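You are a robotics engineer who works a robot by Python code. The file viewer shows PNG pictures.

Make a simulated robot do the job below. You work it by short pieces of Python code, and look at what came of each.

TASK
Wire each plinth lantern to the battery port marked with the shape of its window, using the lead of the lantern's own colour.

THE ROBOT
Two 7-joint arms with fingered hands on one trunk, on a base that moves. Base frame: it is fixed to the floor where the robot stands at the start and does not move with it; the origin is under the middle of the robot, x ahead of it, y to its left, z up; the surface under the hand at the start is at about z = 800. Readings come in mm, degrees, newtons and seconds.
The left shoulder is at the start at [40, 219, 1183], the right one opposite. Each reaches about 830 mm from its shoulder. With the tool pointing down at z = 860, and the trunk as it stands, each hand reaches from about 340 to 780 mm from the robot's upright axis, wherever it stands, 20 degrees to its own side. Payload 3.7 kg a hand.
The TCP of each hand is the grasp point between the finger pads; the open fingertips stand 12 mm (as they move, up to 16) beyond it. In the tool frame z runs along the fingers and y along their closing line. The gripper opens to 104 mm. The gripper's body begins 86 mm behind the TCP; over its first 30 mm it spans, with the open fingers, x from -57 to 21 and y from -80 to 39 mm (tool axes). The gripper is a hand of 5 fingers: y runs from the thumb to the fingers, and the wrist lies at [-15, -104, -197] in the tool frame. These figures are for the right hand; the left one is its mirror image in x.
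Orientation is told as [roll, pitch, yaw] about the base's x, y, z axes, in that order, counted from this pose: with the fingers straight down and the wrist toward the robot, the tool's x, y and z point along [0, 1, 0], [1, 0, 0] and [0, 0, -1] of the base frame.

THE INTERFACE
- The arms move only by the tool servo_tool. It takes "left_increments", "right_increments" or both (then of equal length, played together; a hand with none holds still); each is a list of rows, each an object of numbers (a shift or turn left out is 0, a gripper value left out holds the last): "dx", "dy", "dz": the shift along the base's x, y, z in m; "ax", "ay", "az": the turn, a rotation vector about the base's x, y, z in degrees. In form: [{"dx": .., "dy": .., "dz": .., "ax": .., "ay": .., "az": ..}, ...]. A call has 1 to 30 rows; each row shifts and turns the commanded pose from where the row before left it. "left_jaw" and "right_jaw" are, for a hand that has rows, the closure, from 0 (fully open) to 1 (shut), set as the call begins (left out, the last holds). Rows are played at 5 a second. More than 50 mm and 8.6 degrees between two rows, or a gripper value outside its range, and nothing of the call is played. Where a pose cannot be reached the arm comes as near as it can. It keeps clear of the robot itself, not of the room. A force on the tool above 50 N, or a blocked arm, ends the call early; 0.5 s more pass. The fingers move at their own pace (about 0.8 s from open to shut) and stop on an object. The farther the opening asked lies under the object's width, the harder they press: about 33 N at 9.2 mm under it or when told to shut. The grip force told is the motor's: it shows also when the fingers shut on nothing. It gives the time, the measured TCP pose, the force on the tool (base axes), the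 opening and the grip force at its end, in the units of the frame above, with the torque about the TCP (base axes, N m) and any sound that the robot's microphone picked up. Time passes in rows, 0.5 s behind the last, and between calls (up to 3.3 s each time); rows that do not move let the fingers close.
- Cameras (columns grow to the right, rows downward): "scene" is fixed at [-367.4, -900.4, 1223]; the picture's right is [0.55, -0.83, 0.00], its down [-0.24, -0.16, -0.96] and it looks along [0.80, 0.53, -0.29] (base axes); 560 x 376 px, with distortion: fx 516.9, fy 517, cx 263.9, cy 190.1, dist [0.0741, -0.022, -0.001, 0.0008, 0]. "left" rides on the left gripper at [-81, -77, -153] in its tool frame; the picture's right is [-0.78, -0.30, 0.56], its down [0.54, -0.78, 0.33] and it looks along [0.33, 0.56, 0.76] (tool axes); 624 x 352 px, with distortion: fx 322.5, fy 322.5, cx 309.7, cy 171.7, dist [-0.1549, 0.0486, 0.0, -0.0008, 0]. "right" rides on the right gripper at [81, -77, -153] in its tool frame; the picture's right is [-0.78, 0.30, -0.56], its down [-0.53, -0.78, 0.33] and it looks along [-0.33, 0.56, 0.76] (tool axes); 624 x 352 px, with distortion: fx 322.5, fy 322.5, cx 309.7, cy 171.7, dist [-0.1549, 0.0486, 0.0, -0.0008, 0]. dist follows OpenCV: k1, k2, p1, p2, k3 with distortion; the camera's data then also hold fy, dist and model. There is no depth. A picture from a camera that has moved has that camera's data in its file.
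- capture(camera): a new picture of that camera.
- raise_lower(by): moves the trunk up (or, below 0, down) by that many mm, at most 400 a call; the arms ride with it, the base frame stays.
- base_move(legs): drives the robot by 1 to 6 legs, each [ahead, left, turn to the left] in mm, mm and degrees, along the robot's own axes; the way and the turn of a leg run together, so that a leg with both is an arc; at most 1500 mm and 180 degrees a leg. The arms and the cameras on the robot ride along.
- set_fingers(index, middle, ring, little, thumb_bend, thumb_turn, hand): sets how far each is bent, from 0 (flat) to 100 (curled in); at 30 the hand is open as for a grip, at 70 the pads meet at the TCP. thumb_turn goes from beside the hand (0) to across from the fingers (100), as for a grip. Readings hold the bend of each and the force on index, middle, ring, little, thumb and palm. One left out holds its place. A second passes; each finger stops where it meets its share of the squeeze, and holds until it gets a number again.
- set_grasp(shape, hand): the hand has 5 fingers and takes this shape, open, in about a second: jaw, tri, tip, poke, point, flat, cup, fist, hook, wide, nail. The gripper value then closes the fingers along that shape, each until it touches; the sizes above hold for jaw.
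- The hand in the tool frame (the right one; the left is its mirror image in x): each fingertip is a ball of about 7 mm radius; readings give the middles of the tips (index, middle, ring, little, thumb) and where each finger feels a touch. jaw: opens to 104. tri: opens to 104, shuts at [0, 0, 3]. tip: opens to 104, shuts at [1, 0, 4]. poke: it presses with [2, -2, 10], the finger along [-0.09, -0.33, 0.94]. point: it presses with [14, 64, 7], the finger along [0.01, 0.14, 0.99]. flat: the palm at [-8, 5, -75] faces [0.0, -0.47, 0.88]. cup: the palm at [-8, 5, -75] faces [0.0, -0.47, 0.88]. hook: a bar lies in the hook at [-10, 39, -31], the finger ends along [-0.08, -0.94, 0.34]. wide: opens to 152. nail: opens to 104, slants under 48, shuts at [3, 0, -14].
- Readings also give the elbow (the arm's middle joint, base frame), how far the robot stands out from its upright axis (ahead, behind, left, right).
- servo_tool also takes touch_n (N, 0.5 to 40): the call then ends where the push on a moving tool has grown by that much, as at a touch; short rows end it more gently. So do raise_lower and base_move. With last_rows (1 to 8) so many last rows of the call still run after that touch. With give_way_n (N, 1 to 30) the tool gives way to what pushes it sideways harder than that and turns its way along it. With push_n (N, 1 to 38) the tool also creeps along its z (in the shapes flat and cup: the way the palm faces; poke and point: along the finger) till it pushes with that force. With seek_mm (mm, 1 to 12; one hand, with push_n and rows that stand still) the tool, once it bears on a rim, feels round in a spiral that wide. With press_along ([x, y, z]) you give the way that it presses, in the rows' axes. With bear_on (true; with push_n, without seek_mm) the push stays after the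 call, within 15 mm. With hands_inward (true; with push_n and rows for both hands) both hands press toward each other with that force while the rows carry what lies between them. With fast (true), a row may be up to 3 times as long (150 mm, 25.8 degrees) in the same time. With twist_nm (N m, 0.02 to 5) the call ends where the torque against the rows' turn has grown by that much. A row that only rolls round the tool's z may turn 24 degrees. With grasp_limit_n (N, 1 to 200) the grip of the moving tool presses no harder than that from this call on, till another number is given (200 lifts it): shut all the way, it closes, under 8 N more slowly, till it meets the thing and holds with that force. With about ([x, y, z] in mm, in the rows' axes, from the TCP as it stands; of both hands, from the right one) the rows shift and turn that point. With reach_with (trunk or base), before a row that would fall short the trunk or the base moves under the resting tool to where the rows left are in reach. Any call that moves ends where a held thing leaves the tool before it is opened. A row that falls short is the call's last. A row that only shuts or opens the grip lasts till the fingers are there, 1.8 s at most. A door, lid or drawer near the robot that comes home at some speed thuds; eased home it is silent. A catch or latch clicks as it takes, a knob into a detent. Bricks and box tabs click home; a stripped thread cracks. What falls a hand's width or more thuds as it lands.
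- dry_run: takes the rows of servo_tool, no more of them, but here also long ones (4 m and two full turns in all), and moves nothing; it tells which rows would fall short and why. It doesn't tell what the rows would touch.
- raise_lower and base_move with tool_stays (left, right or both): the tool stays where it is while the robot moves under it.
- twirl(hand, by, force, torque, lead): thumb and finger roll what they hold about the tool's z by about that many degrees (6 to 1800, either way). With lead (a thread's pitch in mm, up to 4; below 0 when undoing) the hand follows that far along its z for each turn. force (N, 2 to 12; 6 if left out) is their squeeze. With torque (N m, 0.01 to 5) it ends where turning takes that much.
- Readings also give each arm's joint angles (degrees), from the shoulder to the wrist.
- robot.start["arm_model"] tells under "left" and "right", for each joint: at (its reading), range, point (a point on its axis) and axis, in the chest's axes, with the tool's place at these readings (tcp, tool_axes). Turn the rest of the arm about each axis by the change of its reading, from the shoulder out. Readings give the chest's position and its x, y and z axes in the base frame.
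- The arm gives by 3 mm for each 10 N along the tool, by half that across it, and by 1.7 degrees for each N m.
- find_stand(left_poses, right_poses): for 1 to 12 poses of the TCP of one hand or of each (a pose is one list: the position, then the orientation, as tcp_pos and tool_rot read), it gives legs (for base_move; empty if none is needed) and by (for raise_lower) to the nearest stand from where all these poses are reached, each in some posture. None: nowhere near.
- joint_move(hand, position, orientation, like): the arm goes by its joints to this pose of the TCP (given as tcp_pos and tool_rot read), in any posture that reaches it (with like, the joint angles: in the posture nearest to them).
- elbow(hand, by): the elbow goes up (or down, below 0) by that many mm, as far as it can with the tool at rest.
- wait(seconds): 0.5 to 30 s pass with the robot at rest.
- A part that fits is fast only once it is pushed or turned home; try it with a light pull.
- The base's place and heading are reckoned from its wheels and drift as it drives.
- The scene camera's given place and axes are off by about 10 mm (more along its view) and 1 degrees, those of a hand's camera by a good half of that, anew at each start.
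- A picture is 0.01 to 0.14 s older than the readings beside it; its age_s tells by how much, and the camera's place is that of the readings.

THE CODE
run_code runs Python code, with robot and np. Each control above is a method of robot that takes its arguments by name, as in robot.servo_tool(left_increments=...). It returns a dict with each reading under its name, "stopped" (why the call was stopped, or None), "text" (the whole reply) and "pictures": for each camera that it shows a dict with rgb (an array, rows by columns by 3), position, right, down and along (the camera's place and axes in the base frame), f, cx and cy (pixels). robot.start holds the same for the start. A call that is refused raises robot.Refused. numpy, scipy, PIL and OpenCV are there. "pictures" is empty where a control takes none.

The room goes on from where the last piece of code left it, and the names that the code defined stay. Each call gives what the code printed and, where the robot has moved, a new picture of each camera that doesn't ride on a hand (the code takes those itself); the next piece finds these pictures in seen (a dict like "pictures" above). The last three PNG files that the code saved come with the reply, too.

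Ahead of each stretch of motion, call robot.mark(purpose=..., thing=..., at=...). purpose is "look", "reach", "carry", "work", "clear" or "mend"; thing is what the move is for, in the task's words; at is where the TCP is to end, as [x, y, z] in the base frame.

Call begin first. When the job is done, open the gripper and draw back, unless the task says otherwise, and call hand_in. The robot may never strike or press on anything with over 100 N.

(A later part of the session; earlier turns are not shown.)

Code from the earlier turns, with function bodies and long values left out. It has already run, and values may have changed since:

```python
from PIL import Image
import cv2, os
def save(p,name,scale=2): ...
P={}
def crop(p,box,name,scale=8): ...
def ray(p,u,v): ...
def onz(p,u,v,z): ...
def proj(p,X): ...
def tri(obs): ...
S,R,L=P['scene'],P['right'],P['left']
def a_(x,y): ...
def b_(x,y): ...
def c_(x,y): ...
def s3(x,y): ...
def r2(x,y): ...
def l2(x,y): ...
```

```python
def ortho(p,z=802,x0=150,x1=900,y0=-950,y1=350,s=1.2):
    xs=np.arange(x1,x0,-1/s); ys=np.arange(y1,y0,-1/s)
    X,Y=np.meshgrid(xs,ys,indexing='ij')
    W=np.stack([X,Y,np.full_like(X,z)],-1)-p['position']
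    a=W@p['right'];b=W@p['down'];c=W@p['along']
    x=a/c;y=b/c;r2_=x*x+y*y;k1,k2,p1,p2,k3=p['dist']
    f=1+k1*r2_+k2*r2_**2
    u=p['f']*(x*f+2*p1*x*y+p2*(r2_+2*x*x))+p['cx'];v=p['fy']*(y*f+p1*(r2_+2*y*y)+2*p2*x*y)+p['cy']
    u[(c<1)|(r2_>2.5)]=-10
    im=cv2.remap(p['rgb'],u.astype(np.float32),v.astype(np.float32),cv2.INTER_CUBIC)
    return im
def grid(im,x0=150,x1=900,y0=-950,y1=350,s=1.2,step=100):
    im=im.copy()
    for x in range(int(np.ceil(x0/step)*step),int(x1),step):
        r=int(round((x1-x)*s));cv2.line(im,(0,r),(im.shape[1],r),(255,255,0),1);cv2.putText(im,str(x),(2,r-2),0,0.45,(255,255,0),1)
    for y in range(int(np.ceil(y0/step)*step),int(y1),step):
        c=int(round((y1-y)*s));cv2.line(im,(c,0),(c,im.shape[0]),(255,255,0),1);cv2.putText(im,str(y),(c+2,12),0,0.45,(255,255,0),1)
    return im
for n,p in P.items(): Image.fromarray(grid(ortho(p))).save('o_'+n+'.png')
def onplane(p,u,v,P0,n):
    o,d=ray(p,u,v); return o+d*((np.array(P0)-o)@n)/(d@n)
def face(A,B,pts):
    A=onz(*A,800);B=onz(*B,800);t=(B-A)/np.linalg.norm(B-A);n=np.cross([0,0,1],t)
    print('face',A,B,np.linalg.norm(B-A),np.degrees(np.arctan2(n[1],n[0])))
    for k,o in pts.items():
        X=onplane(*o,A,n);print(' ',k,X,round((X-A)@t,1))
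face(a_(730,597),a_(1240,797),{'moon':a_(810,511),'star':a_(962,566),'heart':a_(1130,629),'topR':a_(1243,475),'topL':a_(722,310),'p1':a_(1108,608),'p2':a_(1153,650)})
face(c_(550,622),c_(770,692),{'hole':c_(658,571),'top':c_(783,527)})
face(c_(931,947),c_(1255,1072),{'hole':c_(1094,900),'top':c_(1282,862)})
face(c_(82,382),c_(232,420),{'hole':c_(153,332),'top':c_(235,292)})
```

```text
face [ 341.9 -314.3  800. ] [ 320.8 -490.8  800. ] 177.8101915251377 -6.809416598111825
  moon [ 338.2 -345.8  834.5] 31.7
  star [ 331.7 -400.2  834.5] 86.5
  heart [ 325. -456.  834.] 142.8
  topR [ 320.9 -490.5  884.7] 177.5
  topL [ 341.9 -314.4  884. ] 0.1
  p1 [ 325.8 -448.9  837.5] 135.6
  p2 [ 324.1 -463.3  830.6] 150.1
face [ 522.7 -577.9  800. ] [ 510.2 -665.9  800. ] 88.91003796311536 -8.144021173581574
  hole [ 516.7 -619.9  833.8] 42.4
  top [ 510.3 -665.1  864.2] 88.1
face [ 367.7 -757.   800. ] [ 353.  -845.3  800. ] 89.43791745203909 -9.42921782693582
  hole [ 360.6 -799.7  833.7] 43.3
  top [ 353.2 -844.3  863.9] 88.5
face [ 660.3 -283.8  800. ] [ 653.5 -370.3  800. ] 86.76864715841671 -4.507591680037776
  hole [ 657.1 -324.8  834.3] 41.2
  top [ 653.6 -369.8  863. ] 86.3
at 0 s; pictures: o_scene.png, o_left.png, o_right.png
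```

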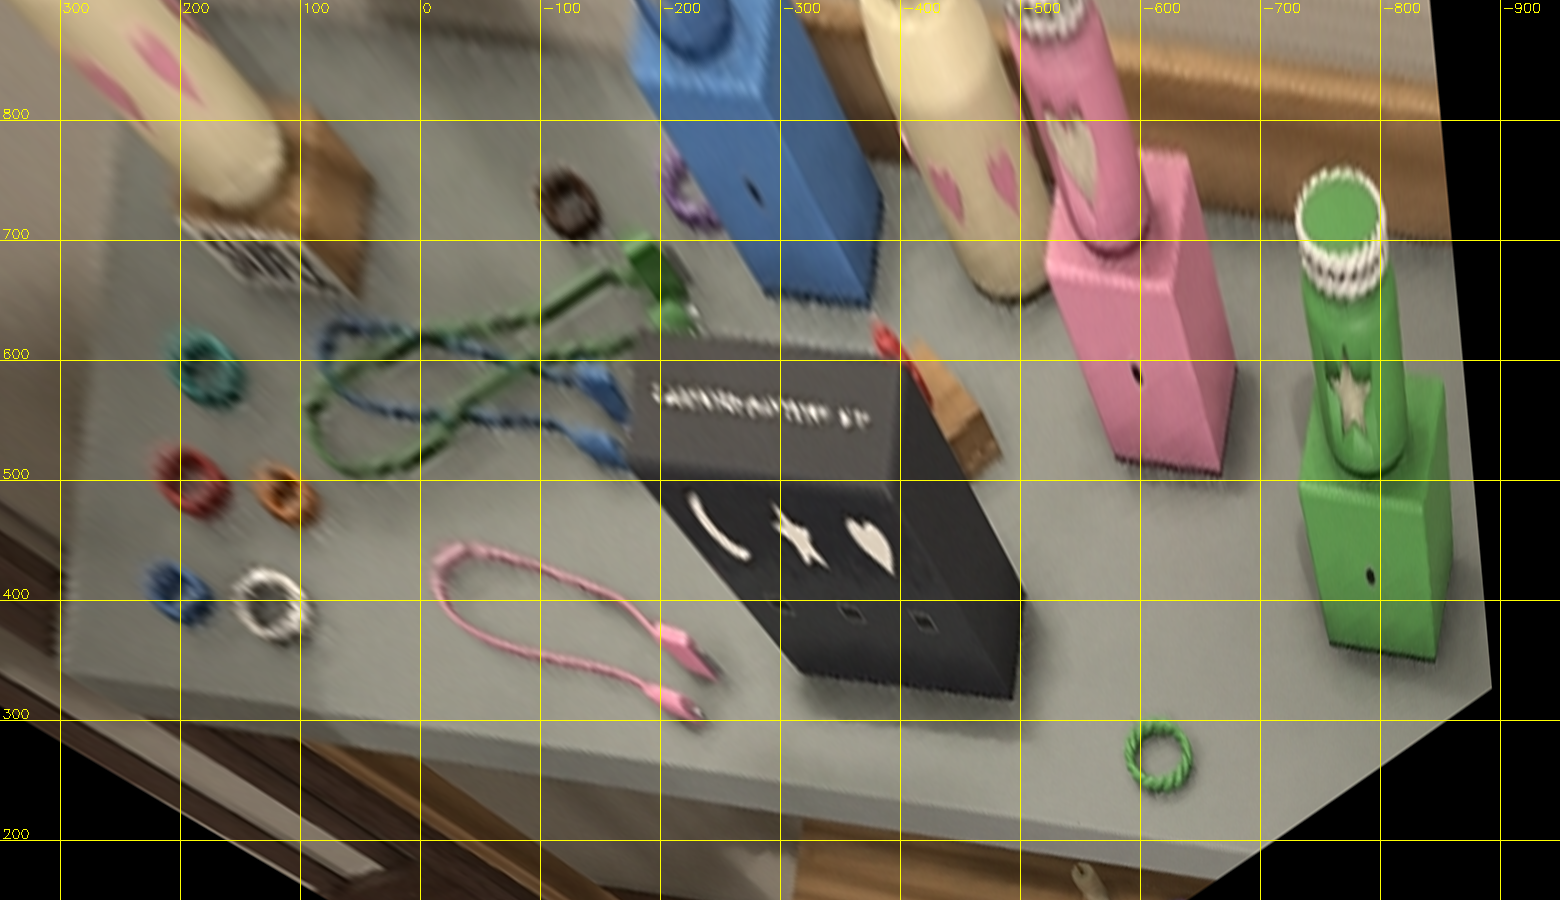

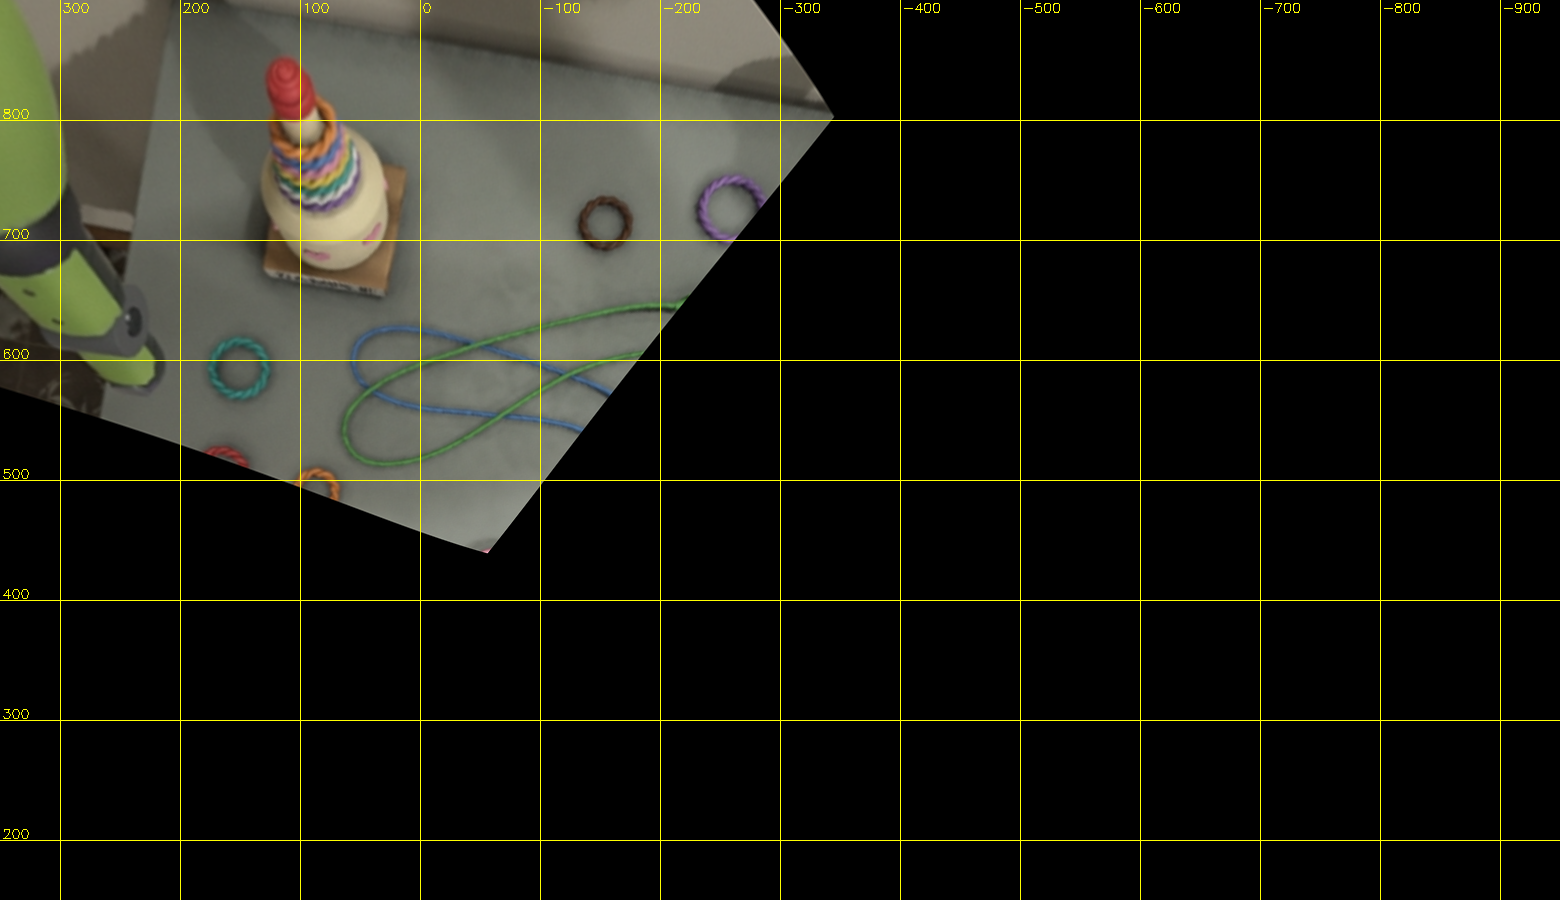

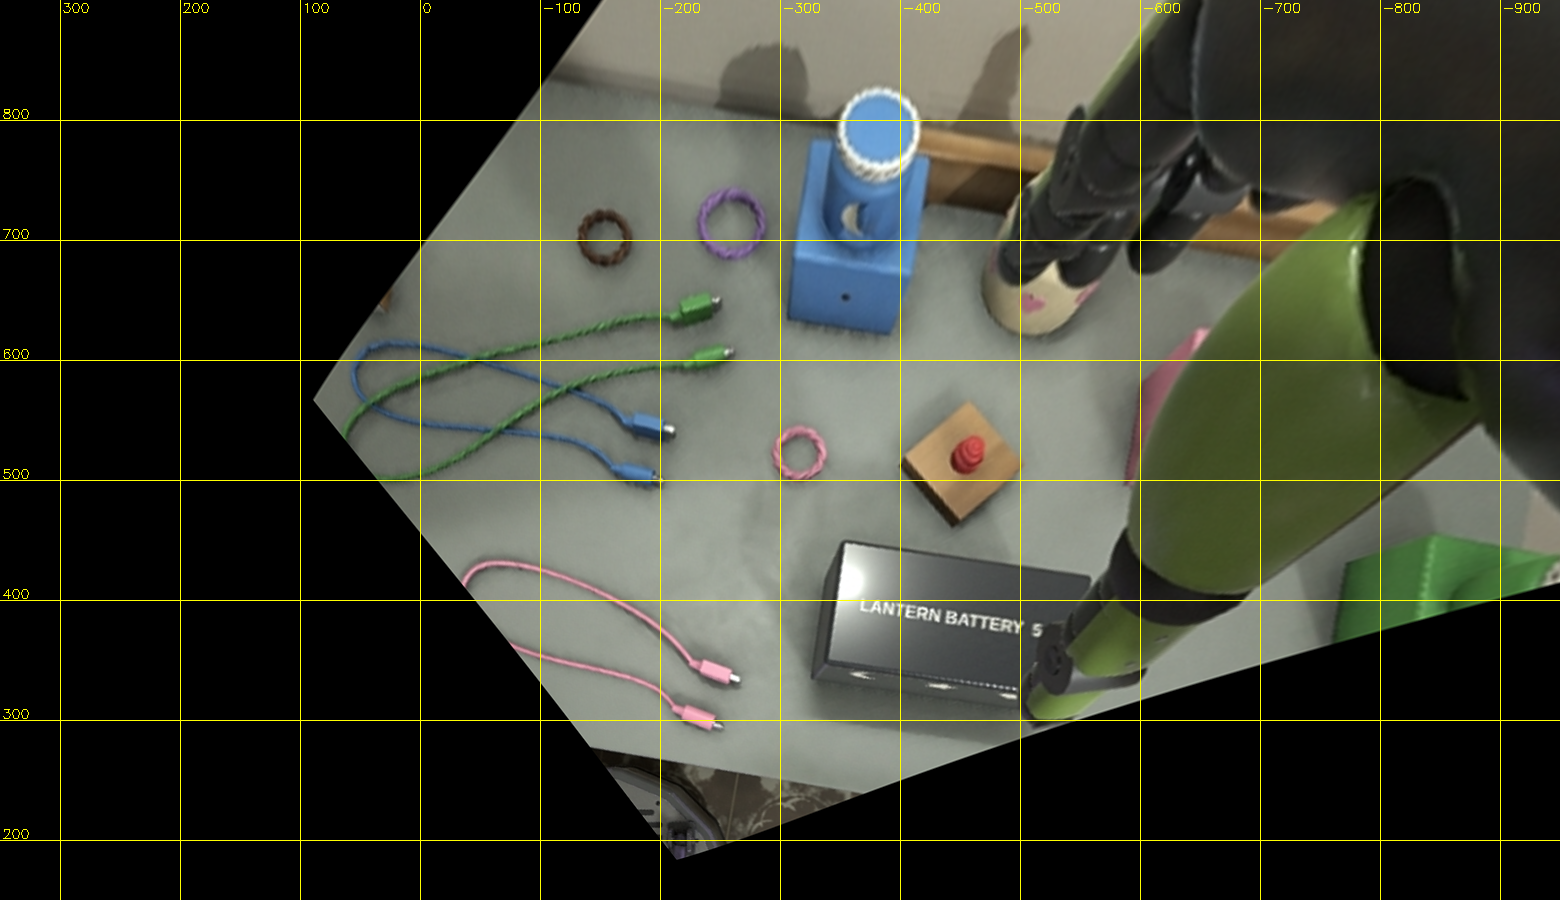

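```python
import time
from scipy.spatial.transform import Rotation as Rot
from scipy.optimize import least_squares
R0=np.array([[0,1,0],[1,0,0],[0,0,-1.]]).T
def rpy2R(r): return Rot.from_euler('xyz',r,degrees=True).as_matrix()@R0
def R2rpy(Rm): return Rot.from_matrix(Rm@R0.T).as_euler('xyz',degrees=True)
AM=robot.start['arm_model']
def fk(h,q):
    m=AM[h];Rm=np.eye(3);t=np.zeros(3);pts=[]
    for i in range(7):
        p=np.array(m['point'][i]);a=np.array(m['axis'][i]);a=a/np.linalg.norm(a)
        pts.append(Rm@p+t)
        Ri=Rot.from_rotvec(a*np.radians(q[i]-m['at'][i])).as_matrix()
        t=t+Rm@(p-Ri@p);Rm=Rm@Ri
    return Rm@np.array(m['tcp'])+t,Rm@np.array(m['tool_axes']).T,np.array(pts)
def ik(h,pos,Rm,base=(0,0,0),cz=1182,q0=None,w=0.02):
    m=AM[h];rg=np.array(m['range']);Rb=Rot.from_euler('z',base[2],degrees=True).as_matrix()
    p=Rb.T@(np.array(pos)-[base[0],base[1],cz]);Rt=Rb.T@Rm
    q0=np.clip(np.array(m['at'] if q0 is None else q0,float),rg[:,0]+3.1,rg[:,1]-3.1)
    def f(q):
        a,b,_=fk(h,q);return np.r_[a-p,Rot.from_matrix(b@Rt.T).as_rotvec()*200,w*(q-q0)]
    s=least_squares(f,q0,bounds=(rg[:,0]+3,rg[:,1]-3),max_nfev=60)
    e=np.linalg.norm(s.fun[:6]);pts=fk(h,s.x)[2]@Rb.T+[base[0],base[1],cz]
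    return s.x,e,pts
def hd(a): return np.array([np.cos(np.radians(a)),np.sin(np.radians(a)),0])
def graspR(h,head,th,roll=0):
    # plug heading, lean back th, roll (0: from above; 90: thumb on top)
    p=hd(head);dn=np.array([0,0,-1.]);c,s=np.cos(np.radians(th)),np.sin(np.radians(th))
    z=dn*c+p*s;ix=p*c-dn*s
    x=ix if h=='right' else -ix
    Rm=np.stack([x,np.cross(z,x),z],1)
    sg=1 if h=='right' else -1
    return Rot.from_rotvec(p*np.radians(roll)*sg).as_matrix()@Rm
print(graspR('left',0,0,90)[:,1],graspR('right',0,0,90)[:,1])
T={'pinkU':([340,-245,812],-110,0),'grU':([645,-230,812],-78,0),'blU':([545,-190,812],-103,0),
 'heartA':([300,-465,835],-9,80),'moonA':([315,-355,835],-9,80),'heartD':([300,-465,835],-9,0),'pinkL':([490,-635,835],-9,0),'greenL':([330,-815,835],-9,0),'blueL':([610,-345,835],-9,0)}
for h,bases in [('left',[(0,0,0),(-60,-350,0),(-100,-600,0)]),('right',[(0,0,0),(-60,-150,0)])]:
  for b in bases:
    print(h,b)
    for k,(p,head,roll) in T.items():
        q,e,pts=ik(h,p,graspR(h,head,25,roll),b)
        print('  ',k,round(e),q.round(),pts[3].round(),R2rpy(graspR(h,head,25,roll)))
```

```text
[ 0.  0. -1.] [ 0. -0. -1.]
left (0, 0, 0)
   pinkU 0 [ 37.  -6. -77.  90.  11. -67.  74.] [229. 167. 934.] [-25.   0. -20.]
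   grU 41 [ 66. -20. -90.  29.  33. -37.  95.] [ 304.   94. 1064.] [-25.   0.  12.]
   blU 0 [ 49.  -8. -60.  57.  28. -50.  53.] [281. 157. 988.] [-25.   0. -13.]
   heartA 93 [ 31. -20. -78.  66.  33. -37. 169.] [193.  94. 936.] [-25.  80.  81.]
   moonA 15 [ 19. -20. -65.  78.  13. -58. 169.] [140.  95. 909.] [-25.  80.  81.]
   heartD 242 [ 40. -20. -89.  81.   9. -83. 169.] [226.  93. 960.] [-25.   0.  81.]
   pinkL 375 [ 58. -20. -90.  63.  24. -54. 165.] [ 285.   93. 1029.] [-25.   0.  81.]
   greenL 511 [ 42. -20. -90.  71.  11. -47. 167.] [234.  93. 967.] [-25.   0.  81.]
   blueL 185 [ 67. -20. -90.  50.  30. -70. 158.] [ 306.   94. 1068.] [-25.   0.  81.]
left (-60, -350, 0)
   pinkU 0 [ 27.  51. -53. 116.  48. -47.  43.] [ 85. 106. 997.] [-25.   0. -20.]
   grU 0 [ 55.  13. -45.  44.  40. -43.  40.] [ 243.  -74. 1016.] [-25.   0.  12.]
   blU 0 [ 41.  27. -35.  68.  62. -55.   7.] [181.   3. 977.] [-25.   0. -13.]
   heartA 0 [ -6. -13. -25. 113.  18. -83. 127.] [ -34. -207.  874.] [-25.  80.  81.]
   moonA 0 [ -5.  -4. -10. 119.  33. -90. 120.] [ -30. -153.  865.] [-25.  80.  81.]
   heartD 44 [  10.  -20.  -61.   90.  -48. -112.  130.] [  39. -254.  897.] [-25.   0.  81.]
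   pinkL 131 [ 65. -20. -90.  55.  30. -83. 161.] [ 243. -256. 1062.] [-25.   0.  81.]
   greenL 239 [ 53. -20. -90.  73.  22. -77. 169.] [ 211. -257. 1008.] [-25.   0.  81.]
   blueL 13 [ 71. -20. -89.  18.  33. -77. 139.] [ 253. -256. 1088.] [-25.   0.  81.]
left (-100, -600, 0)
   pinkU 0 [  9.  58. -13.  87.  94. -57. -19.] [ -17. -112. 1016.] [-25.   0. -20.]
   grU 34 [ 67.  21. -28.   8.  69. -36. -16.] [ 221. -277. 1081.] [-25.   0.  12.]
   blU 21 [ 65.  29. -17.   8.  74. -61. -49.] [ 199. -229. 1082.] [-25.   0. -13.]
   heartA 0 [  0.  38. -13. 113.  69. -70. 126.] [ -41. -190.  928.] [-25.  80.  81.]
   moonA 0 [ -2.  40.   2. 101.  80. -79. 109.] [ -49. -174.  940.] [-25.  80.  81.]
   heartD 32 [  60.   32.  -94.  119.   30. -112.  169.] [ 180. -228. 1043.] [-25.   0.  81.]
   pinkL 0 [ 59. -18. -67.  41.   4. -99. 141.] [ 195. -495. 1036.] [-25.   0.  81.]
   greenL 71 [  58.  -20.  -90.   70.   27. -108.  169.] [ 186. -507. 1031.] [-25.   0.  81.]
   blueL 0 [ 62.  10. -57.  38.   9. -75. 119.] [ 223. -339. 1047.] [-25.   0.  81.]
right (0, 0, 0)
   pinkU 0 [  60.   37.  -81.   85.   95. -112. -100.] [ 269. -392. 1052.] [ 25.   0. 160.]
   grU 79 [ 70. -15.  62.  18. -89. -95. 169.] [ 334. -151. 1089.] [  25.    0. -168.]
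   blU 39 [  73.   -5.  -82.    8.   74. -110. -147.] [ 339. -170. 1093.] [ 25.   0. 167.]
   heartA 0 [  76.  101. -124.   90.  161.  -44.   57.] [  -7. -532. 1183.] [ 25.  80. -99.]
   moonA 0 [  50.   98. -102.  110.  161.  -22.   62.] [  16. -534. 1196.] [ 25.  80. -99.]
   heartD 0 [-28.  39.  13. 132.  -2. -97. 117.] [ -59. -421.  959.] [ 25.   0. -99.]
   pinkL 0 [ 22.  58. -20.  75.  19. -72. 112.] [ 120. -484. 1031.] [ 25.   0. -99.]
   greenL 0 [ -5.  86. -28.  58.  57. -31. 108.] [  53. -533. 1149.] [ 25.   0. -99.]
   blueL 0 [ 48.  27. -47.  70.   5. -98. 130.] [ 263. -347. 1000.] [ 25.   0. -99.]
right (-60, -150, 0)
   pinkU 0 [  65.    7.  -84.   55.   96. -112. -101.] [ 267. -389. 1053.] [ 25.   0. 160.]
   grU 146 [ 70. -20.  36.  16. -57. -92. 169.] [ 268. -270. 1096.] [  25.    0. -168.]
   blU 101 [  75.  -16.  -78.    8.   76. -100. -138.] [ 268. -262. 1108.] [ 25.   0. 167.]
   heartA 0 [-25.  36.  24. 112.  79. -73. 114.] [-110. -562.  948.] [ 25.  80. -99.]
   moonA 0 [-18.  28.   9. 122.  61. -72. 129.] [ -91. -520.  913.] [ 25.  80. -99.]
   heartD 17 [  40.   60.  -74.  130.   23. -112.  169.] [  96. -631. 1051.] [ 25.   0. -99.]
   pinkL 0 [ 35.  45. -33.  81.   9. -90. 122.] [ 125. -582. 1001.] [ 25.   0. -99.]
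   greenL 0 [ -1.  86. -28.  89.  35. -57. 137.] [  -5. -683. 1151.] [ 25.   0. -99.]
   blueL 0 [ 65.   0. -61.  33.  10. -90. 139.] [ 269. -350. 1056.] [ 25.   0. -99.]
at 0 s; pictures: none, as the robot has not moved
```

```python
import itertools
def ikbest(h,p,Rm,b,cz,seeds=([40,10,-50,80,30,-60,60],[40,0,-50,80,30,-70,140])):
    best=None
    for s in seeds:
        r=ik(h,p,Rm,b,cz,q0=s)
        if best is None or r[1]<best[1]-0.5: best=r
        if best[1]<1: break
    return best
T={'pinkU':([340,-245,812],-110,0),'grU':([645,-230,812],-78,0),'grB':([603,-243,808],-80,0),'blU':([545,-190,812],-103,0),'blB':([505,-180,808],-103,0),
 'heartA':([300,-465,835],-9,78),'moonA':([315,-355,835],-9,78),'pinkL':([490,-635,835],-9,55),'greenL':([330,-815,835],-9,55),'blueL':([610,-345,835],-9,55)}
t0=time.time()
for by,head,cz in itertools.product([-450,-550,-620],[0,-12],[1182,1110]):
    b=(by*0.16+10,by,head)
    out=[]
    for k,(p,hh,roll) in T.items():
        q,e,pts=ikbest('left',p,graspR('left',hh,25,roll),b,cz)
        out.append(f"{k}:{e:.0f}/{pts[3][2]:.0f}")
    print(np.round(b),cz,' '.join(out))
print(time.time()-t0)
```

```text
[ -62. -450.    0.] 1182 pinkU:0/1030 grU:0/1020 grB:0/995 blU:0/987 blB:0/977 heartA:0/865 moonA:0/875 pinkL:0/978 greenL:62/978 blueL:0/1008
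[ -62. -450.    0.] 1110 pinkU:0/949 grU:0/964 grB:0/942 blU:0/936 blB:0/927 heartA:0/795 moonA:0/805 pinkL:0/925 greenL:66/936 blueL:0/953
[ -62. -450.  -12.] 1182 pinkU:0/957 grU:0/1004 grB:0/998 blU:0/984 blB:0/979 heartA:0/871 moonA:0/876 pinkL:0/940 greenL:31/962 blueL:0/970
[ -62. -450.  -12.] 1110 pinkU:0/863 grU:0/952 grB:0/944 blU:0/935 blB:0/924 heartA:0/796 moonA:0/798 pinkL:0/887 greenL:37/910 blueL:0/916
[ -78. -550.    0.] 1182 pinkU:0/961 grU:7/1079 grB:0/1015 blU:0/1033 blB:0/1000 heartA:0/874 moonA:0/901 pinkL:0/947 greenL:0/952 blueL:0/1040
[ -78. -550.    0.] 1110 pinkU:0/893 grU:0/1002 grB:0/960 blU:0/969 blB:0/946 heartA:0/802 moonA:0/831 pinkL:0/894 greenL:7/902 blueL:0/980
[ -78. -550.  -12.] 1182 pinkU:0/928 grU:0/1021 grB:0/1005 blU:0/1002 blB:0/986 heartA:0/875 moonA:0/887 pinkL:0/918 greenL:0/916 blueL:0/996
[ -78. -550.  -12.] 1110 pinkU:0/854 grU:0/968 grB:0/956 blU:0/949 blB:0/931 heartA:0/797 moonA:0/813 pinkL:0/864 greenL:0/865 blueL:0/942
[ -89. -620.    0.] 1182 pinkU:0/958 grU:32/1081 grB:4/1077 blU:21/1082 blB:4/1077 heartA:0/889 moonA:0/910 pinkL:0/939 greenL:0/911 blueL:6/1098
[ -89. -620.    0.] 1110 pinkU:0/896 grU:18/1044 grB:0/992 blU:9/1045 blB:0/990 heartA:0/822 moonA:0/845 pinkL:0/886 greenL:0/860 blueL:0/1023
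[ -89. -620.  -12.] 1182 pinkU:0/933 grU:6/1079 grB:0/1017 blU:2/1078 blB:0/1021 heartA:0/882 moonA:0/895 pinkL:0/913 greenL:0/897 blueL:0/1024
[ -89. -620.  -12.] 1110 pinkU:0/865 grU:0/1001 grB:0/965 blU:0/989 blB:0/962 heartA:0/807 moonA:0/823 pinkL:0/858 greenL:0/840 blueL:0/969
32.48958349227905
at 0 s; pictures: none, as the robot has not moved
```

```python
LOG=[]
def cap(c,n=4):
    rs=[robot.capture(camera=c) for i in range(n)]
    p=dict(rs[-1]['pictures'][c]); 
    p['rgb']=np.mean([r['pictures'][c]['rgb'].astype(float) for r in rs],0).round().astype(np.uint8)
    p['cam']=c
    r=rs[-1]
    if c!='scene' and c+'_tcp_pos' in r:
        p['tcp']=np.array(r[c+'_tcp_pos']);p['R']=rpy2R(r[c+'_tool_rot'])
    p['read']={k:v for k,v in r.items() if k not in('pictures','text')}
    LOG.append(p);p['id']=len(LOG)-1
    return p
S0=cap('scene',8);L0=cap('left',6);R0p=cap('right',6)
print(L0['read'].keys(),L0['read'].get('time'))
robot.mark(purpose='reach',thing='pink lead',at=[535,-475,1128])
r=robot.base_move(legs=[[-31,-463,-9]])
print(r['text'])
S1=cap('scene');L1=cap('left');R1=cap('right')
save(L1,'left.png');save(R1,'right.png')
```

```text
dict_keys(['stopped', 'taken']) None
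time: 3.7
left_tcp_pos: [533.6, -480.1, 1128.4]
left_tool_rot: [0.0, 0.2, -9.3]
left_wrist_force: [0.6, 0.0, -0.5]
left_moment: [-0.01, 0.0, 0.0]
left_opening: 103.6
left_grasp_force: 0.1
left_shape: jaw
left_bend: [30.0, 30.0, 30.0, 30.0, 30.0, 97.0]
left_finger forces: [0.0, 0.0, 0.0, 0.1, 0.0, 0.1]
left_fingertips: [[-5.7, 58.1, 2.2], [10.7, 58.9, 3.9], [27.8, 60.4, -0.3], [42.3, 57.5, -18.7], [-0.1, -59.1, 2.4]]
left_joint angles: [82.6, 15.5, -49.1, 82.0, 42.9, -103.3, 44.7]
left_elbow: [325.2, -234.2, 1155.9]
right_tcp_pos: [217.5, -861.3, 1148.4]
right_tool_rot: [0.2, 0.2, -9.4]
right_wrist_force: [0.8, -0.3, -0.6]
right_moment: [-0.03, -0.05, 0.03]
right_opening: 103.6
right_grasp_force: 0.0
right_shape: jaw
right_bend: [30.0, 30.0, 30.0, 30.0, 30.0, 97.0]
right_finger forces: [0.0, 0.0, 0.1, 0.0, 0.1, 0.0]
right_fingertips: [[6.1, 57.8, 3.9], [-11.0, 59.4, 4.4], [-27.6, 59.4, 0.2], [-41.9, 56.6, -19.3], [0.2, -58.6, 2.3]]
right_joint angles: [42.7, 90.0, -3.1, 130.1, 91.7, -92.0, 40.2]
right_elbow: [-99.2, -997.6, 1195.9]
trunk travel left (down, up): [-420.0, 51.0]
robot x, y, heading: [-65.4, -462.2, -9.4]
stands out: [671.0, 330.0, 364.0, 605.0]
chest position: [-64.7, -462.6, 1181.5]
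chest axes: [[0.9866, -0.163, -0.0018], [0.163, 0.9866, 0.0018], [0.0015, -0.002, 1.0]]
at 4 s; pictures: scene, left.png, right.png
```

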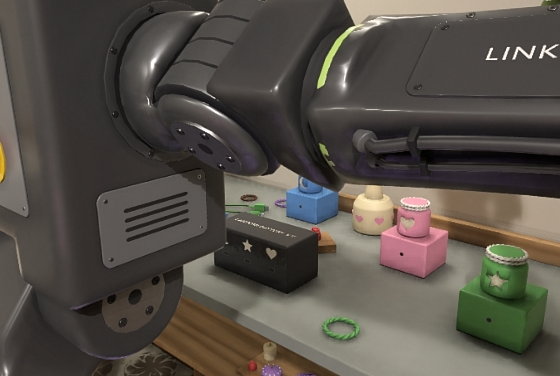

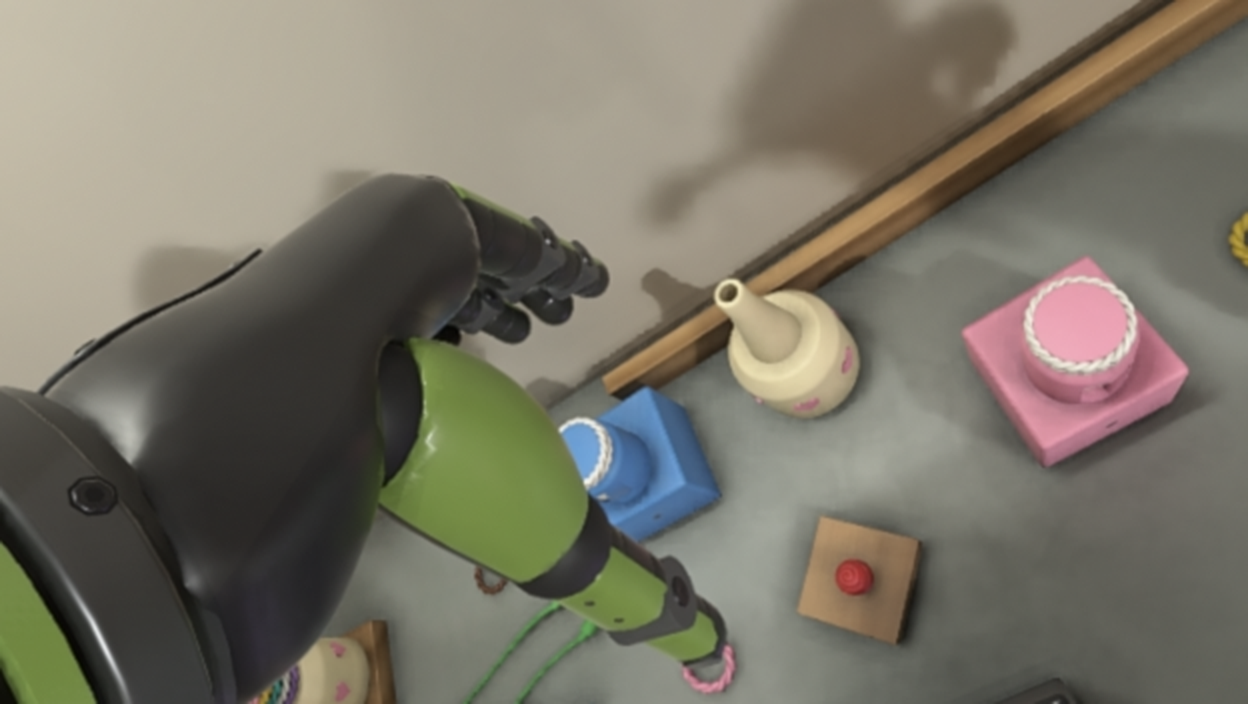

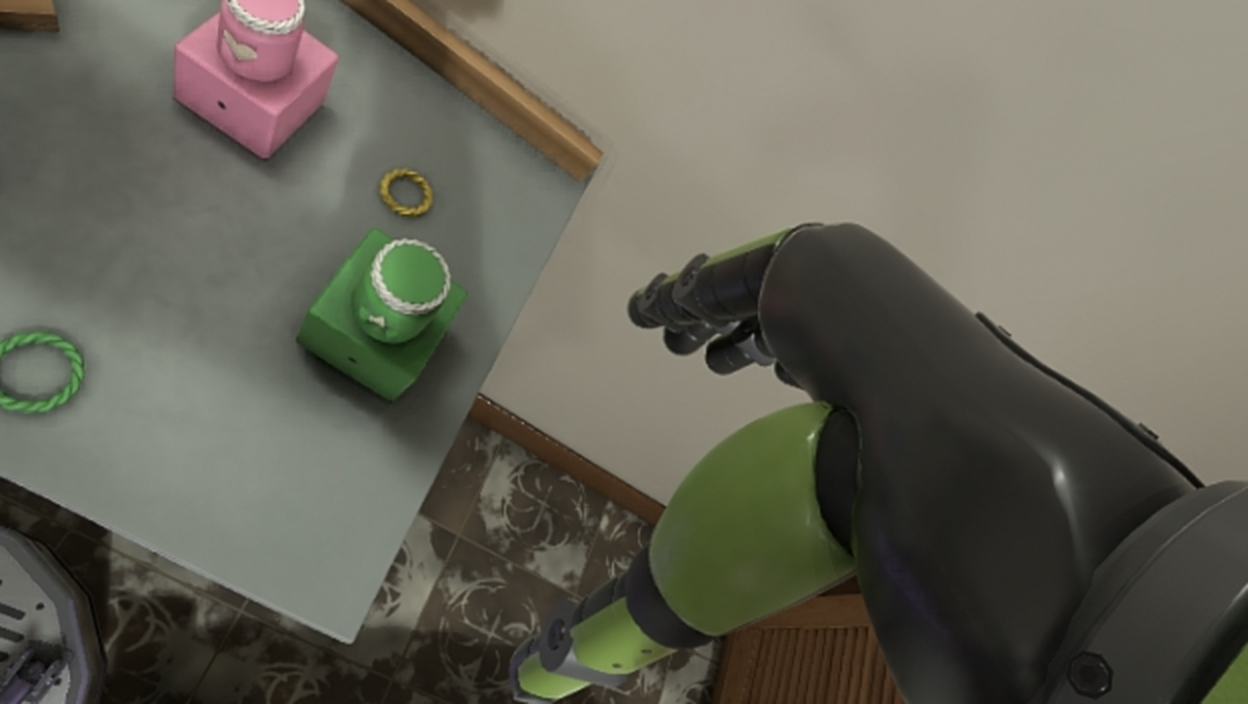

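```python
ST={k:v for k,v in r.items() if k not in('text','pictures')}
def camR(p): return np.stack([p['right'],p['down'],p['along']],1)
MOUNT={}
for h,p0,p1 in [('left',L0,L1),('right',R0p,R1)]:
    for p,rd in [(p0,robot.start),(p1,r)]:
        Rt=rpy2R(rd[h+'_tool_rot']);t=np.array(rd[h+'_tcp_pos'])
        print(h,Rt.T@(p['position']-t),np.array2string(Rt.T@camR(p),precision=4))
        MOUNT[h]=(Rt.T@(p['position']-t),Rt.T@camR(p))
def toolcam(p):
    t,Rm=MOUNT[p['cam']];q=dict(p);q['position']=t;q['right'],q['down'],q['along']=Rm.T;return q
tc=toolcam(L1)
print(proj(tc,r['left_fingertips']))
im=Image.fromarray(L1['rgb']).crop((170,70,380,350)).resize((210*5,280*5),Image.BICUBIC)
a=np.array(im);a=(255*(a/255.)**0.6).astype(np.uint8)
for u,v in proj(tc,r['left_fingertips']): cv2.circle(a,(int((u+.5-170)*5),int((v+.5-70)*5)),4,(255,0,0),-1)
for y in range(-80,81,10):
  for z in range(-110,21,10):
    u,v=proj(tc,[-13,y,z])[0]; cv2.circle(a,(int((u+.5-170)*5),int((v+.5-70)*5)),2 if (y%50 or z%50) else 5,(0,255,255),-1)
Image.fromarray(a).save('a.png')
```

```text
left [ -79.5  -74.5 -151.6] [[-0.7746  0.536   0.3357]
 [-0.2971 -0.777   0.5551]
 [ 0.5583  0.3302  0.7611]]
left [ -79.4  -76.1 -151.3] [[-0.7746  0.5365  0.3347]
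 [-0.2966 -0.7757  0.557 ]
 [ 0.5584  0.3322  0.7601]]
right [  79.4  -78.8 -152.6] [[-0.7765 -0.5352 -0.3327]
 [ 0.2951 -0.7753  0.5584]
 [-0.5567  0.3353  0.76  ]]
right [  80.4  -77.6 -152.3] [[-0.7758 -0.5353 -0.3341]
 [ 0.2958 -0.7762  0.5567]
 [-0.5573  0.3329  0.7605]]
[[293.1 151.5]
 [276.4 164.7]
 [254.2 174.2]
 [221.4 180.1]
 [348.9 334.3]]
at 4 s; pictures: a.png
```

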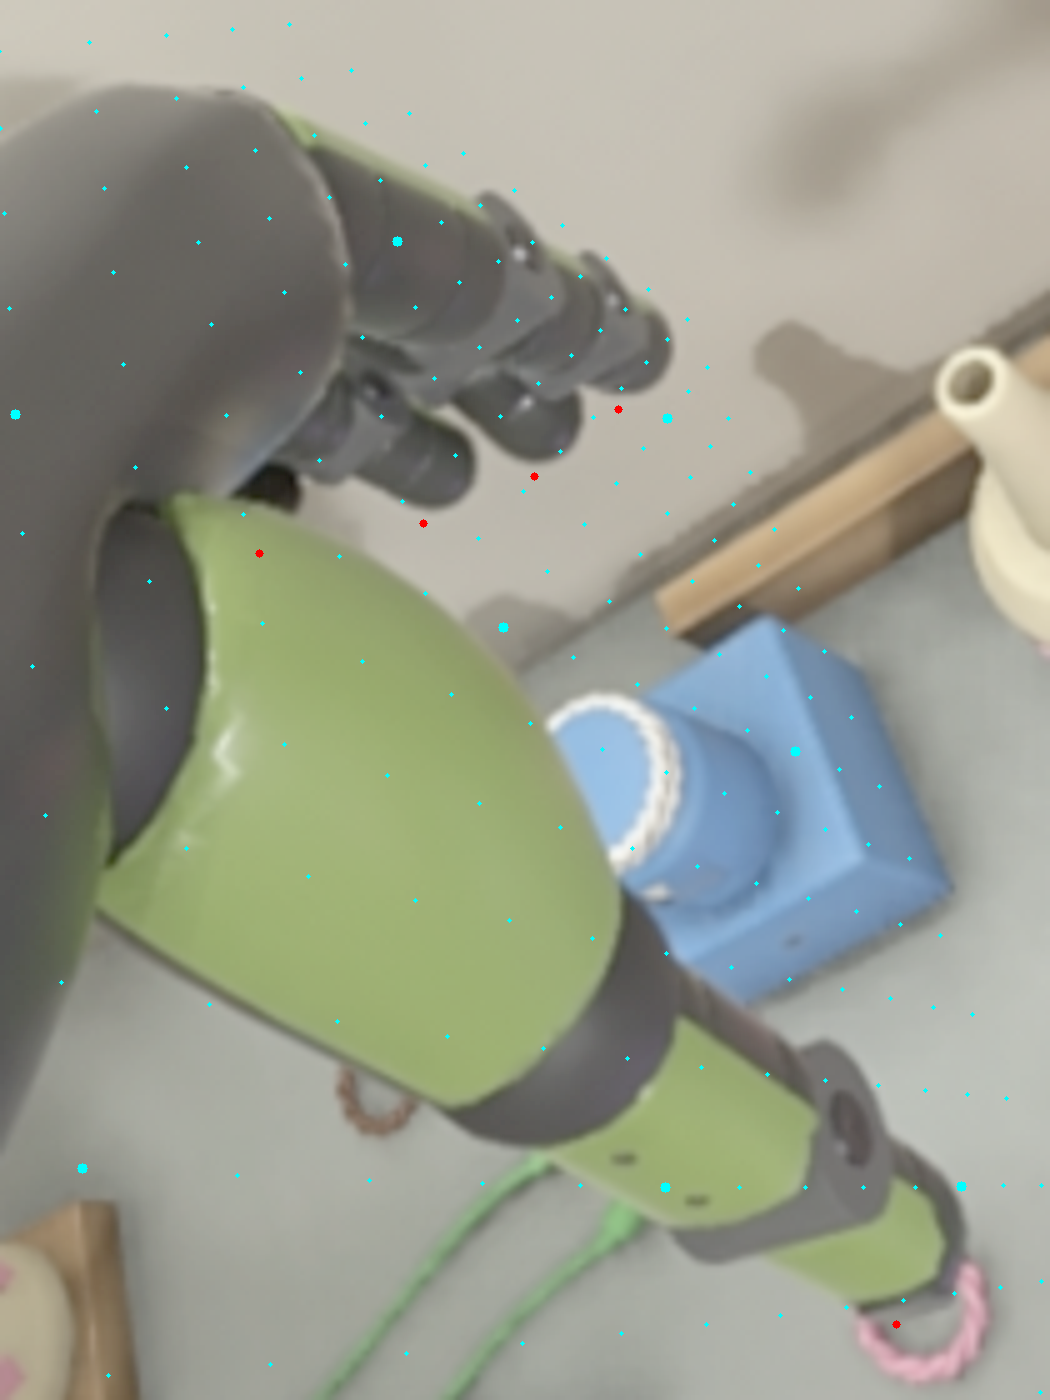

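```python
from scipy.spatial.transform import Slerp
from scipy.interpolate import PchipInterpolator
def upd(r):
    global ST
    ST={k:v for k,v in r.items() if k not in('text','pictures')}
    return r
def pose(h='left'): return np.array(ST[h+'_tcp_pos'],float),rpy2R(ST[h+'_tool_rot'])
CMD={'left':pose('left'),'right':pose('right')}
def mkrows(p0,Ra,way,v=30,w=6.5,ease=True):
    ps=[np.array(p0,float)]+[np.array(a,float) for a,b in way];Rs=[Ra]
    for a,b in way: Rs.append(Rs[-1] if b is None else b)
    s=[0]
    for i in range(1,len(ps)):
        s.append(s[-1]+max(np.linalg.norm(ps[i]-ps[i-1])/v,np.degrees(Rot.from_matrix(Rs[i]@Rs[i-1].T).magnitude())/w,1e-3))
    s=np.array(s);n=int(np.ceil(s[-1]))
    if ease and n>=3:
        n+=1;wt=np.ones(n);wt[0]=wt[-1]=0.5
    else: n=max(n,1);wt=np.ones(n)
    u=np.clip(np.r_[0,np.cumsum(wt)]/wt.sum()*s[-1],0,s[-1])
    pp=PchipInterpolator(s,np.array(ps))(u);rr=Slerp(s,Rot.from_matrix(np.array(Rs)))(u)
    rows=[]
    for i in range(n):
        d=(pp[i+1]-pp[i])/1000;a=np.degrees((rr[i+1]*rr[i].inv()).as_rotvec())
        rows.append(dict(dx=float(d[0]),dy=float(d[1]),dz=float(d[2]),ax=float(a[0]),ay=float(a[1]),az=float(a[2])))
    return rows,(ps[-1],Rs[-1])
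def brief(r,h='left'):
    ks=['tcp_pos','tool_rot','wrist_force','moment','opening','grasp_force','finger forces','fingertips','joint angles','elbow']
    print('t',r.get('time'),'stopped:',r['stopped'])
    for k in ks: print('  ',k,r.get(h+'_'+k))
    for k in r:
        if k not in robot.start and k not in('text',): print('  ',k,r[k])
def go(way,h='left',v=30,w=6.5,jaw=None,still=0,start=None,quiet=False,ease=True,**kw):
    p0,Ra=pose(h) if start is None else start
    rows,end=mkrows(p0,Ra,way,v,w,ease);rows+= [dict(dx=0.0)]*still
    a={h+'_increments':rows};a.update(kw)
    if jaw is not None:a[h+'_jaw']=jaw
    r=upd(robot.servo_tool(**a));CMD[h]=end
    if not quiet:
        brief(r,h);p,Rm=pose(h);print('   rows',len(rows),'err',p-end[0],np.degrees(Rot.from_matrix(Rm@end[1].T).as_rotvec()))
    return r
def dry(way,h='left',v=30,w=6.5):
    rows,end=mkrows(*pose(h),way,v,w);r=robot.dry_run(**{h+'_increments':rows});print(len(rows),r['text']);return r
_cap=cap
def cap(c,n=4):
    p=_cap(c,n);p['st']=dict(ST);return p
for p in (S0,L0,R0p): p['st']={k:v for k,v in robot.start.items() if k not in('text','pictures')}
for p in (S1,L1,R1): p['st']=dict(ST)
Rg=graspR('left',-108,25,0)
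dry([([365,-235,990],Rg),([342,-240,815],Rg),([290,-270,900],graspR('left',-70,25,20)),([240,-430,880],graspR('left',-9,25,78)),([300,-465,835],None)],v=45,w=8)
```

```text
30 left hand would fall short: row 23, 24, 25, 26, 27 (row 23: joint 4 at its end (1 is at the shoulder); short by 20.0 mm and 8.0 degrees; another posture of the arm reaches the last pose; with reach_with the robot looks for a place from which the rows are in reach)
left fingertips at the last pose, as now bent (base frame): [[308.0, -452.0, 780.0], [292.0, -457.0, 777.0], [274.0, -458.0, 775.0], [255.0, -444.0, 780.0], [298.0, -477.0, 894.0]]
at 4 s; pictures: scene
```

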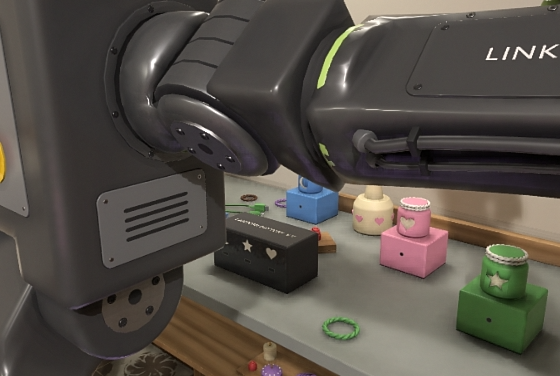

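```python
robot.mark(purpose='reach',thing='pink lead, flat plug',at=[365,-225,960])
r=go([([365,-225,960],Rg)],v=38,jaw=0.4)
L2=cap('left');save(L2,'left.png')
```

```text
t 6.4 stopped: None
   tcp_pos [365.1, -224.3, 961.0]
   tool_rot [-25.1, -0.4, -17.8]
   wrist_force [1.1, 0.2, 0.1]
   moment [-0.03, -0.03, 0.01]
   opening 64.9
   grasp_force 0.0
   finger forces [0.0, 0.1, 0.0, 0.0, 0.0, 0.0]
   fingertips [[-5.7, 38.1, 3.6], [10.2, 38.1, 3.4], [28.0, 38.2, -0.1], [41.8, 41.0, -11.6], [-0.5, -38.7, 3.0]]
   joint angles [-14.5, 66.6, 19.6, 123.1, 83.4, -62.3, 22.5]
   elbow [46.6, 43.7, 1063.8]
   left joints allow a turn about the tool's z of [190.0, -140.0]
   rows 11 err [0.1 0.7 1. ] [-0.2 -0.3  0.2]
at 6 s; pictures: scene, left.png
```

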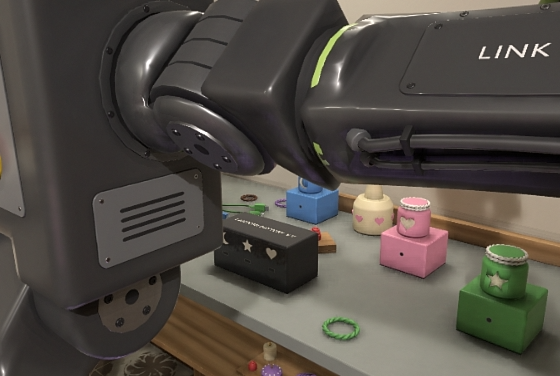

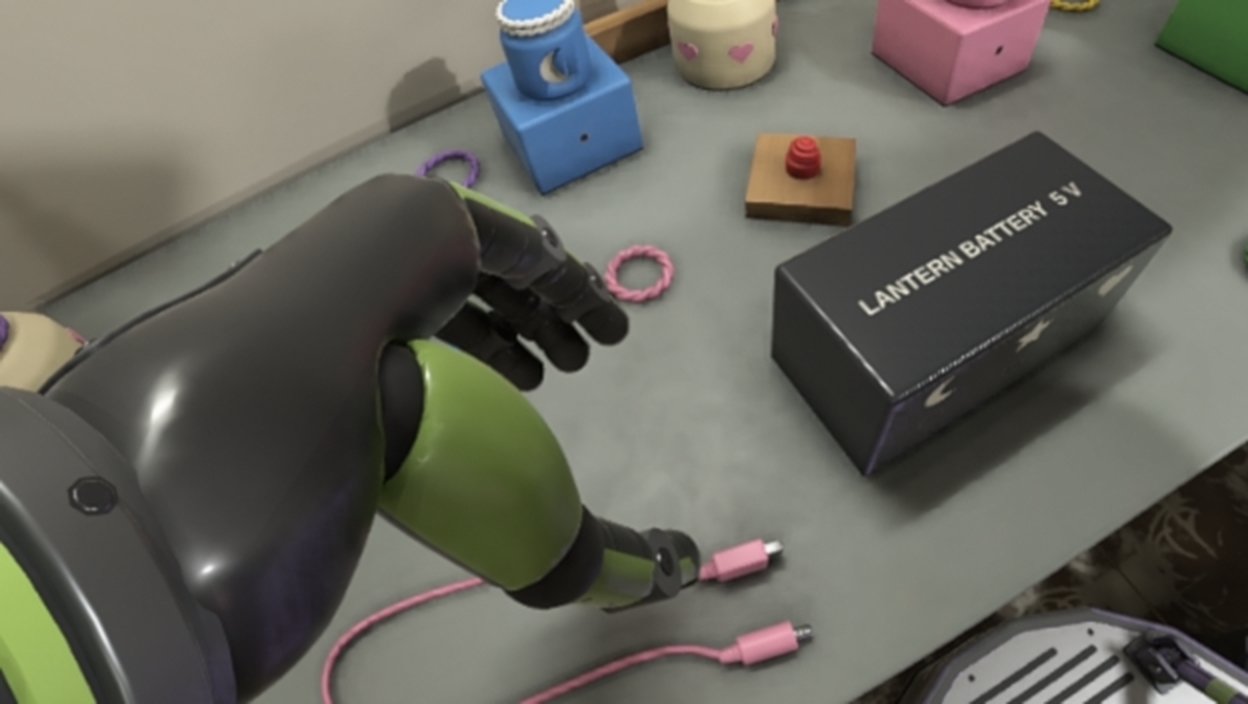

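```python
PIC={'S0':S0,'L0':L0,'R0':R0p,'L1':L1,'R1':R1,'L2':L2}
for k,p in PIC.items(): p['name']=k;p['stand']=0 if k[1]=='0' else 1
OBS=[]
def ob(pic,sc,d,off=(0,0),sig=0.7):
    for k,(x,y) in d.items(): OBS.append([pic,k,off[0]+x/sc-0.5,off[1]+y/sc-0.5,sig])
ob('S0',7,{'bFLt':(722,310),'bFLb':(730,597),'bBLt':(945,228),'bBRt':(1455,375),'bFRt':(1243,475),'bFRb':(1240,797),'bBRb':(1455,672),'brown':(973,125),'teal':(158,85),'orange':(72,182),
  'moonP':(810,511),'starP':(962,566),'heartP':(1130,629),'starS':(960,463)},(110,180))
ob('S0',5,{'uH':(153,332),'uFLb':(82,382),'uFRb':(232,420),'uFRt':(235,292),'uFLt':(82,257),'pH':(658,571),'pFLb':(550,622),'pFRb':(770,692),'pBRb':(880,615),'pFRt':(783,527),'pFLt':(556,467),'pBRt':(890,457),
  'gH':(1094,900),'gFLb':(931,947),'gFRb':(1255,1072),'gFRt':(1282,862),'gFLt':(947,755),'gBRt':(1390,747),'gring':(355,942)},(270,140))
ob('R0',6,{'bFLt':(742,1245),'bFLb':(665,1275),'bBLt':(970,928),'pring':(972,645),'purple':(1097,105)},(50,60))
ob('R0',2,{'bBRt':(611,570),'uH':(521,253),'uFLb':(472,237),'uFRb':(540,297),'brown':(368,96),'uBLt':(547,155)})
ob('L0',2,{'brown':(1085,238),'purple':(1213,139),'teal':(797,594)})
ob('L1',2,{'uH':(657,516),'uFRb':(721,494),'pH':(1111,427),'pFLb':(1047,467),'pFRt':(1189,370),'pBRt':(1087,257),'pBLt':(962,332),'pring':(708,667),'bBRt':(1058,679),'kA':(821,517),'kB':(920,541)})
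ob('R1',2,{'pH':(222,104),'pFRb':(266,158),'pFLb':(174,96),'pFLt':(175,45),'pBRt':(339,57),'gH':(352,360),'gFLb':(297,338),'gFRb':(392,401),'gBRt':(467,293),'gBLt':(374,229),'gring':(38,372),'yellow':(406,192)})
ob('L2',2,{'bFLt':(893,399),'bFLb':(868,475),'bBLt':(777,268),'bBLb':(772,355),'bBRt':(1037,131),'bFRt':(1172,229),'uH':(584,137),'uFLb':(543,194),'uFRb':(642,148),'uBLt':(481,74),'pH':(999,50),'pFLb':(948,104),'pBLb':(873,53),'pFRb':(1030,66),'gFLb':(1400,0),'pring':(639,274),'starS':(1034,335),'kA':(759,133),'kB':(856,139),'gBLb':(1156,44)})
OBS=[o for o in OBS if not(o[0]=='L2' and o[1]=='gFLb')]
crop(L2,(330,250,430,350),'a.png',10)
a=np.array(Image.fromarray(L2['rgb']).crop((420,100,600,250)).resize((1440,1200),Image.BICUBIC));Image.fromarray((255*(a/255.)**0.5).astype(np.uint8)).save('b.png')
a=np.array(Image.fromarray(S0['rgb']).crop((210,220,295,285)).resize((85*16,65*16),Image.BICUBIC));Image.fromarray((255*np.clip(a/130.,0,1)**0.8).astype(np.uint8)).save('c.png')
```

```text
at 6 s; pictures: a.png, b.png, c.png
```

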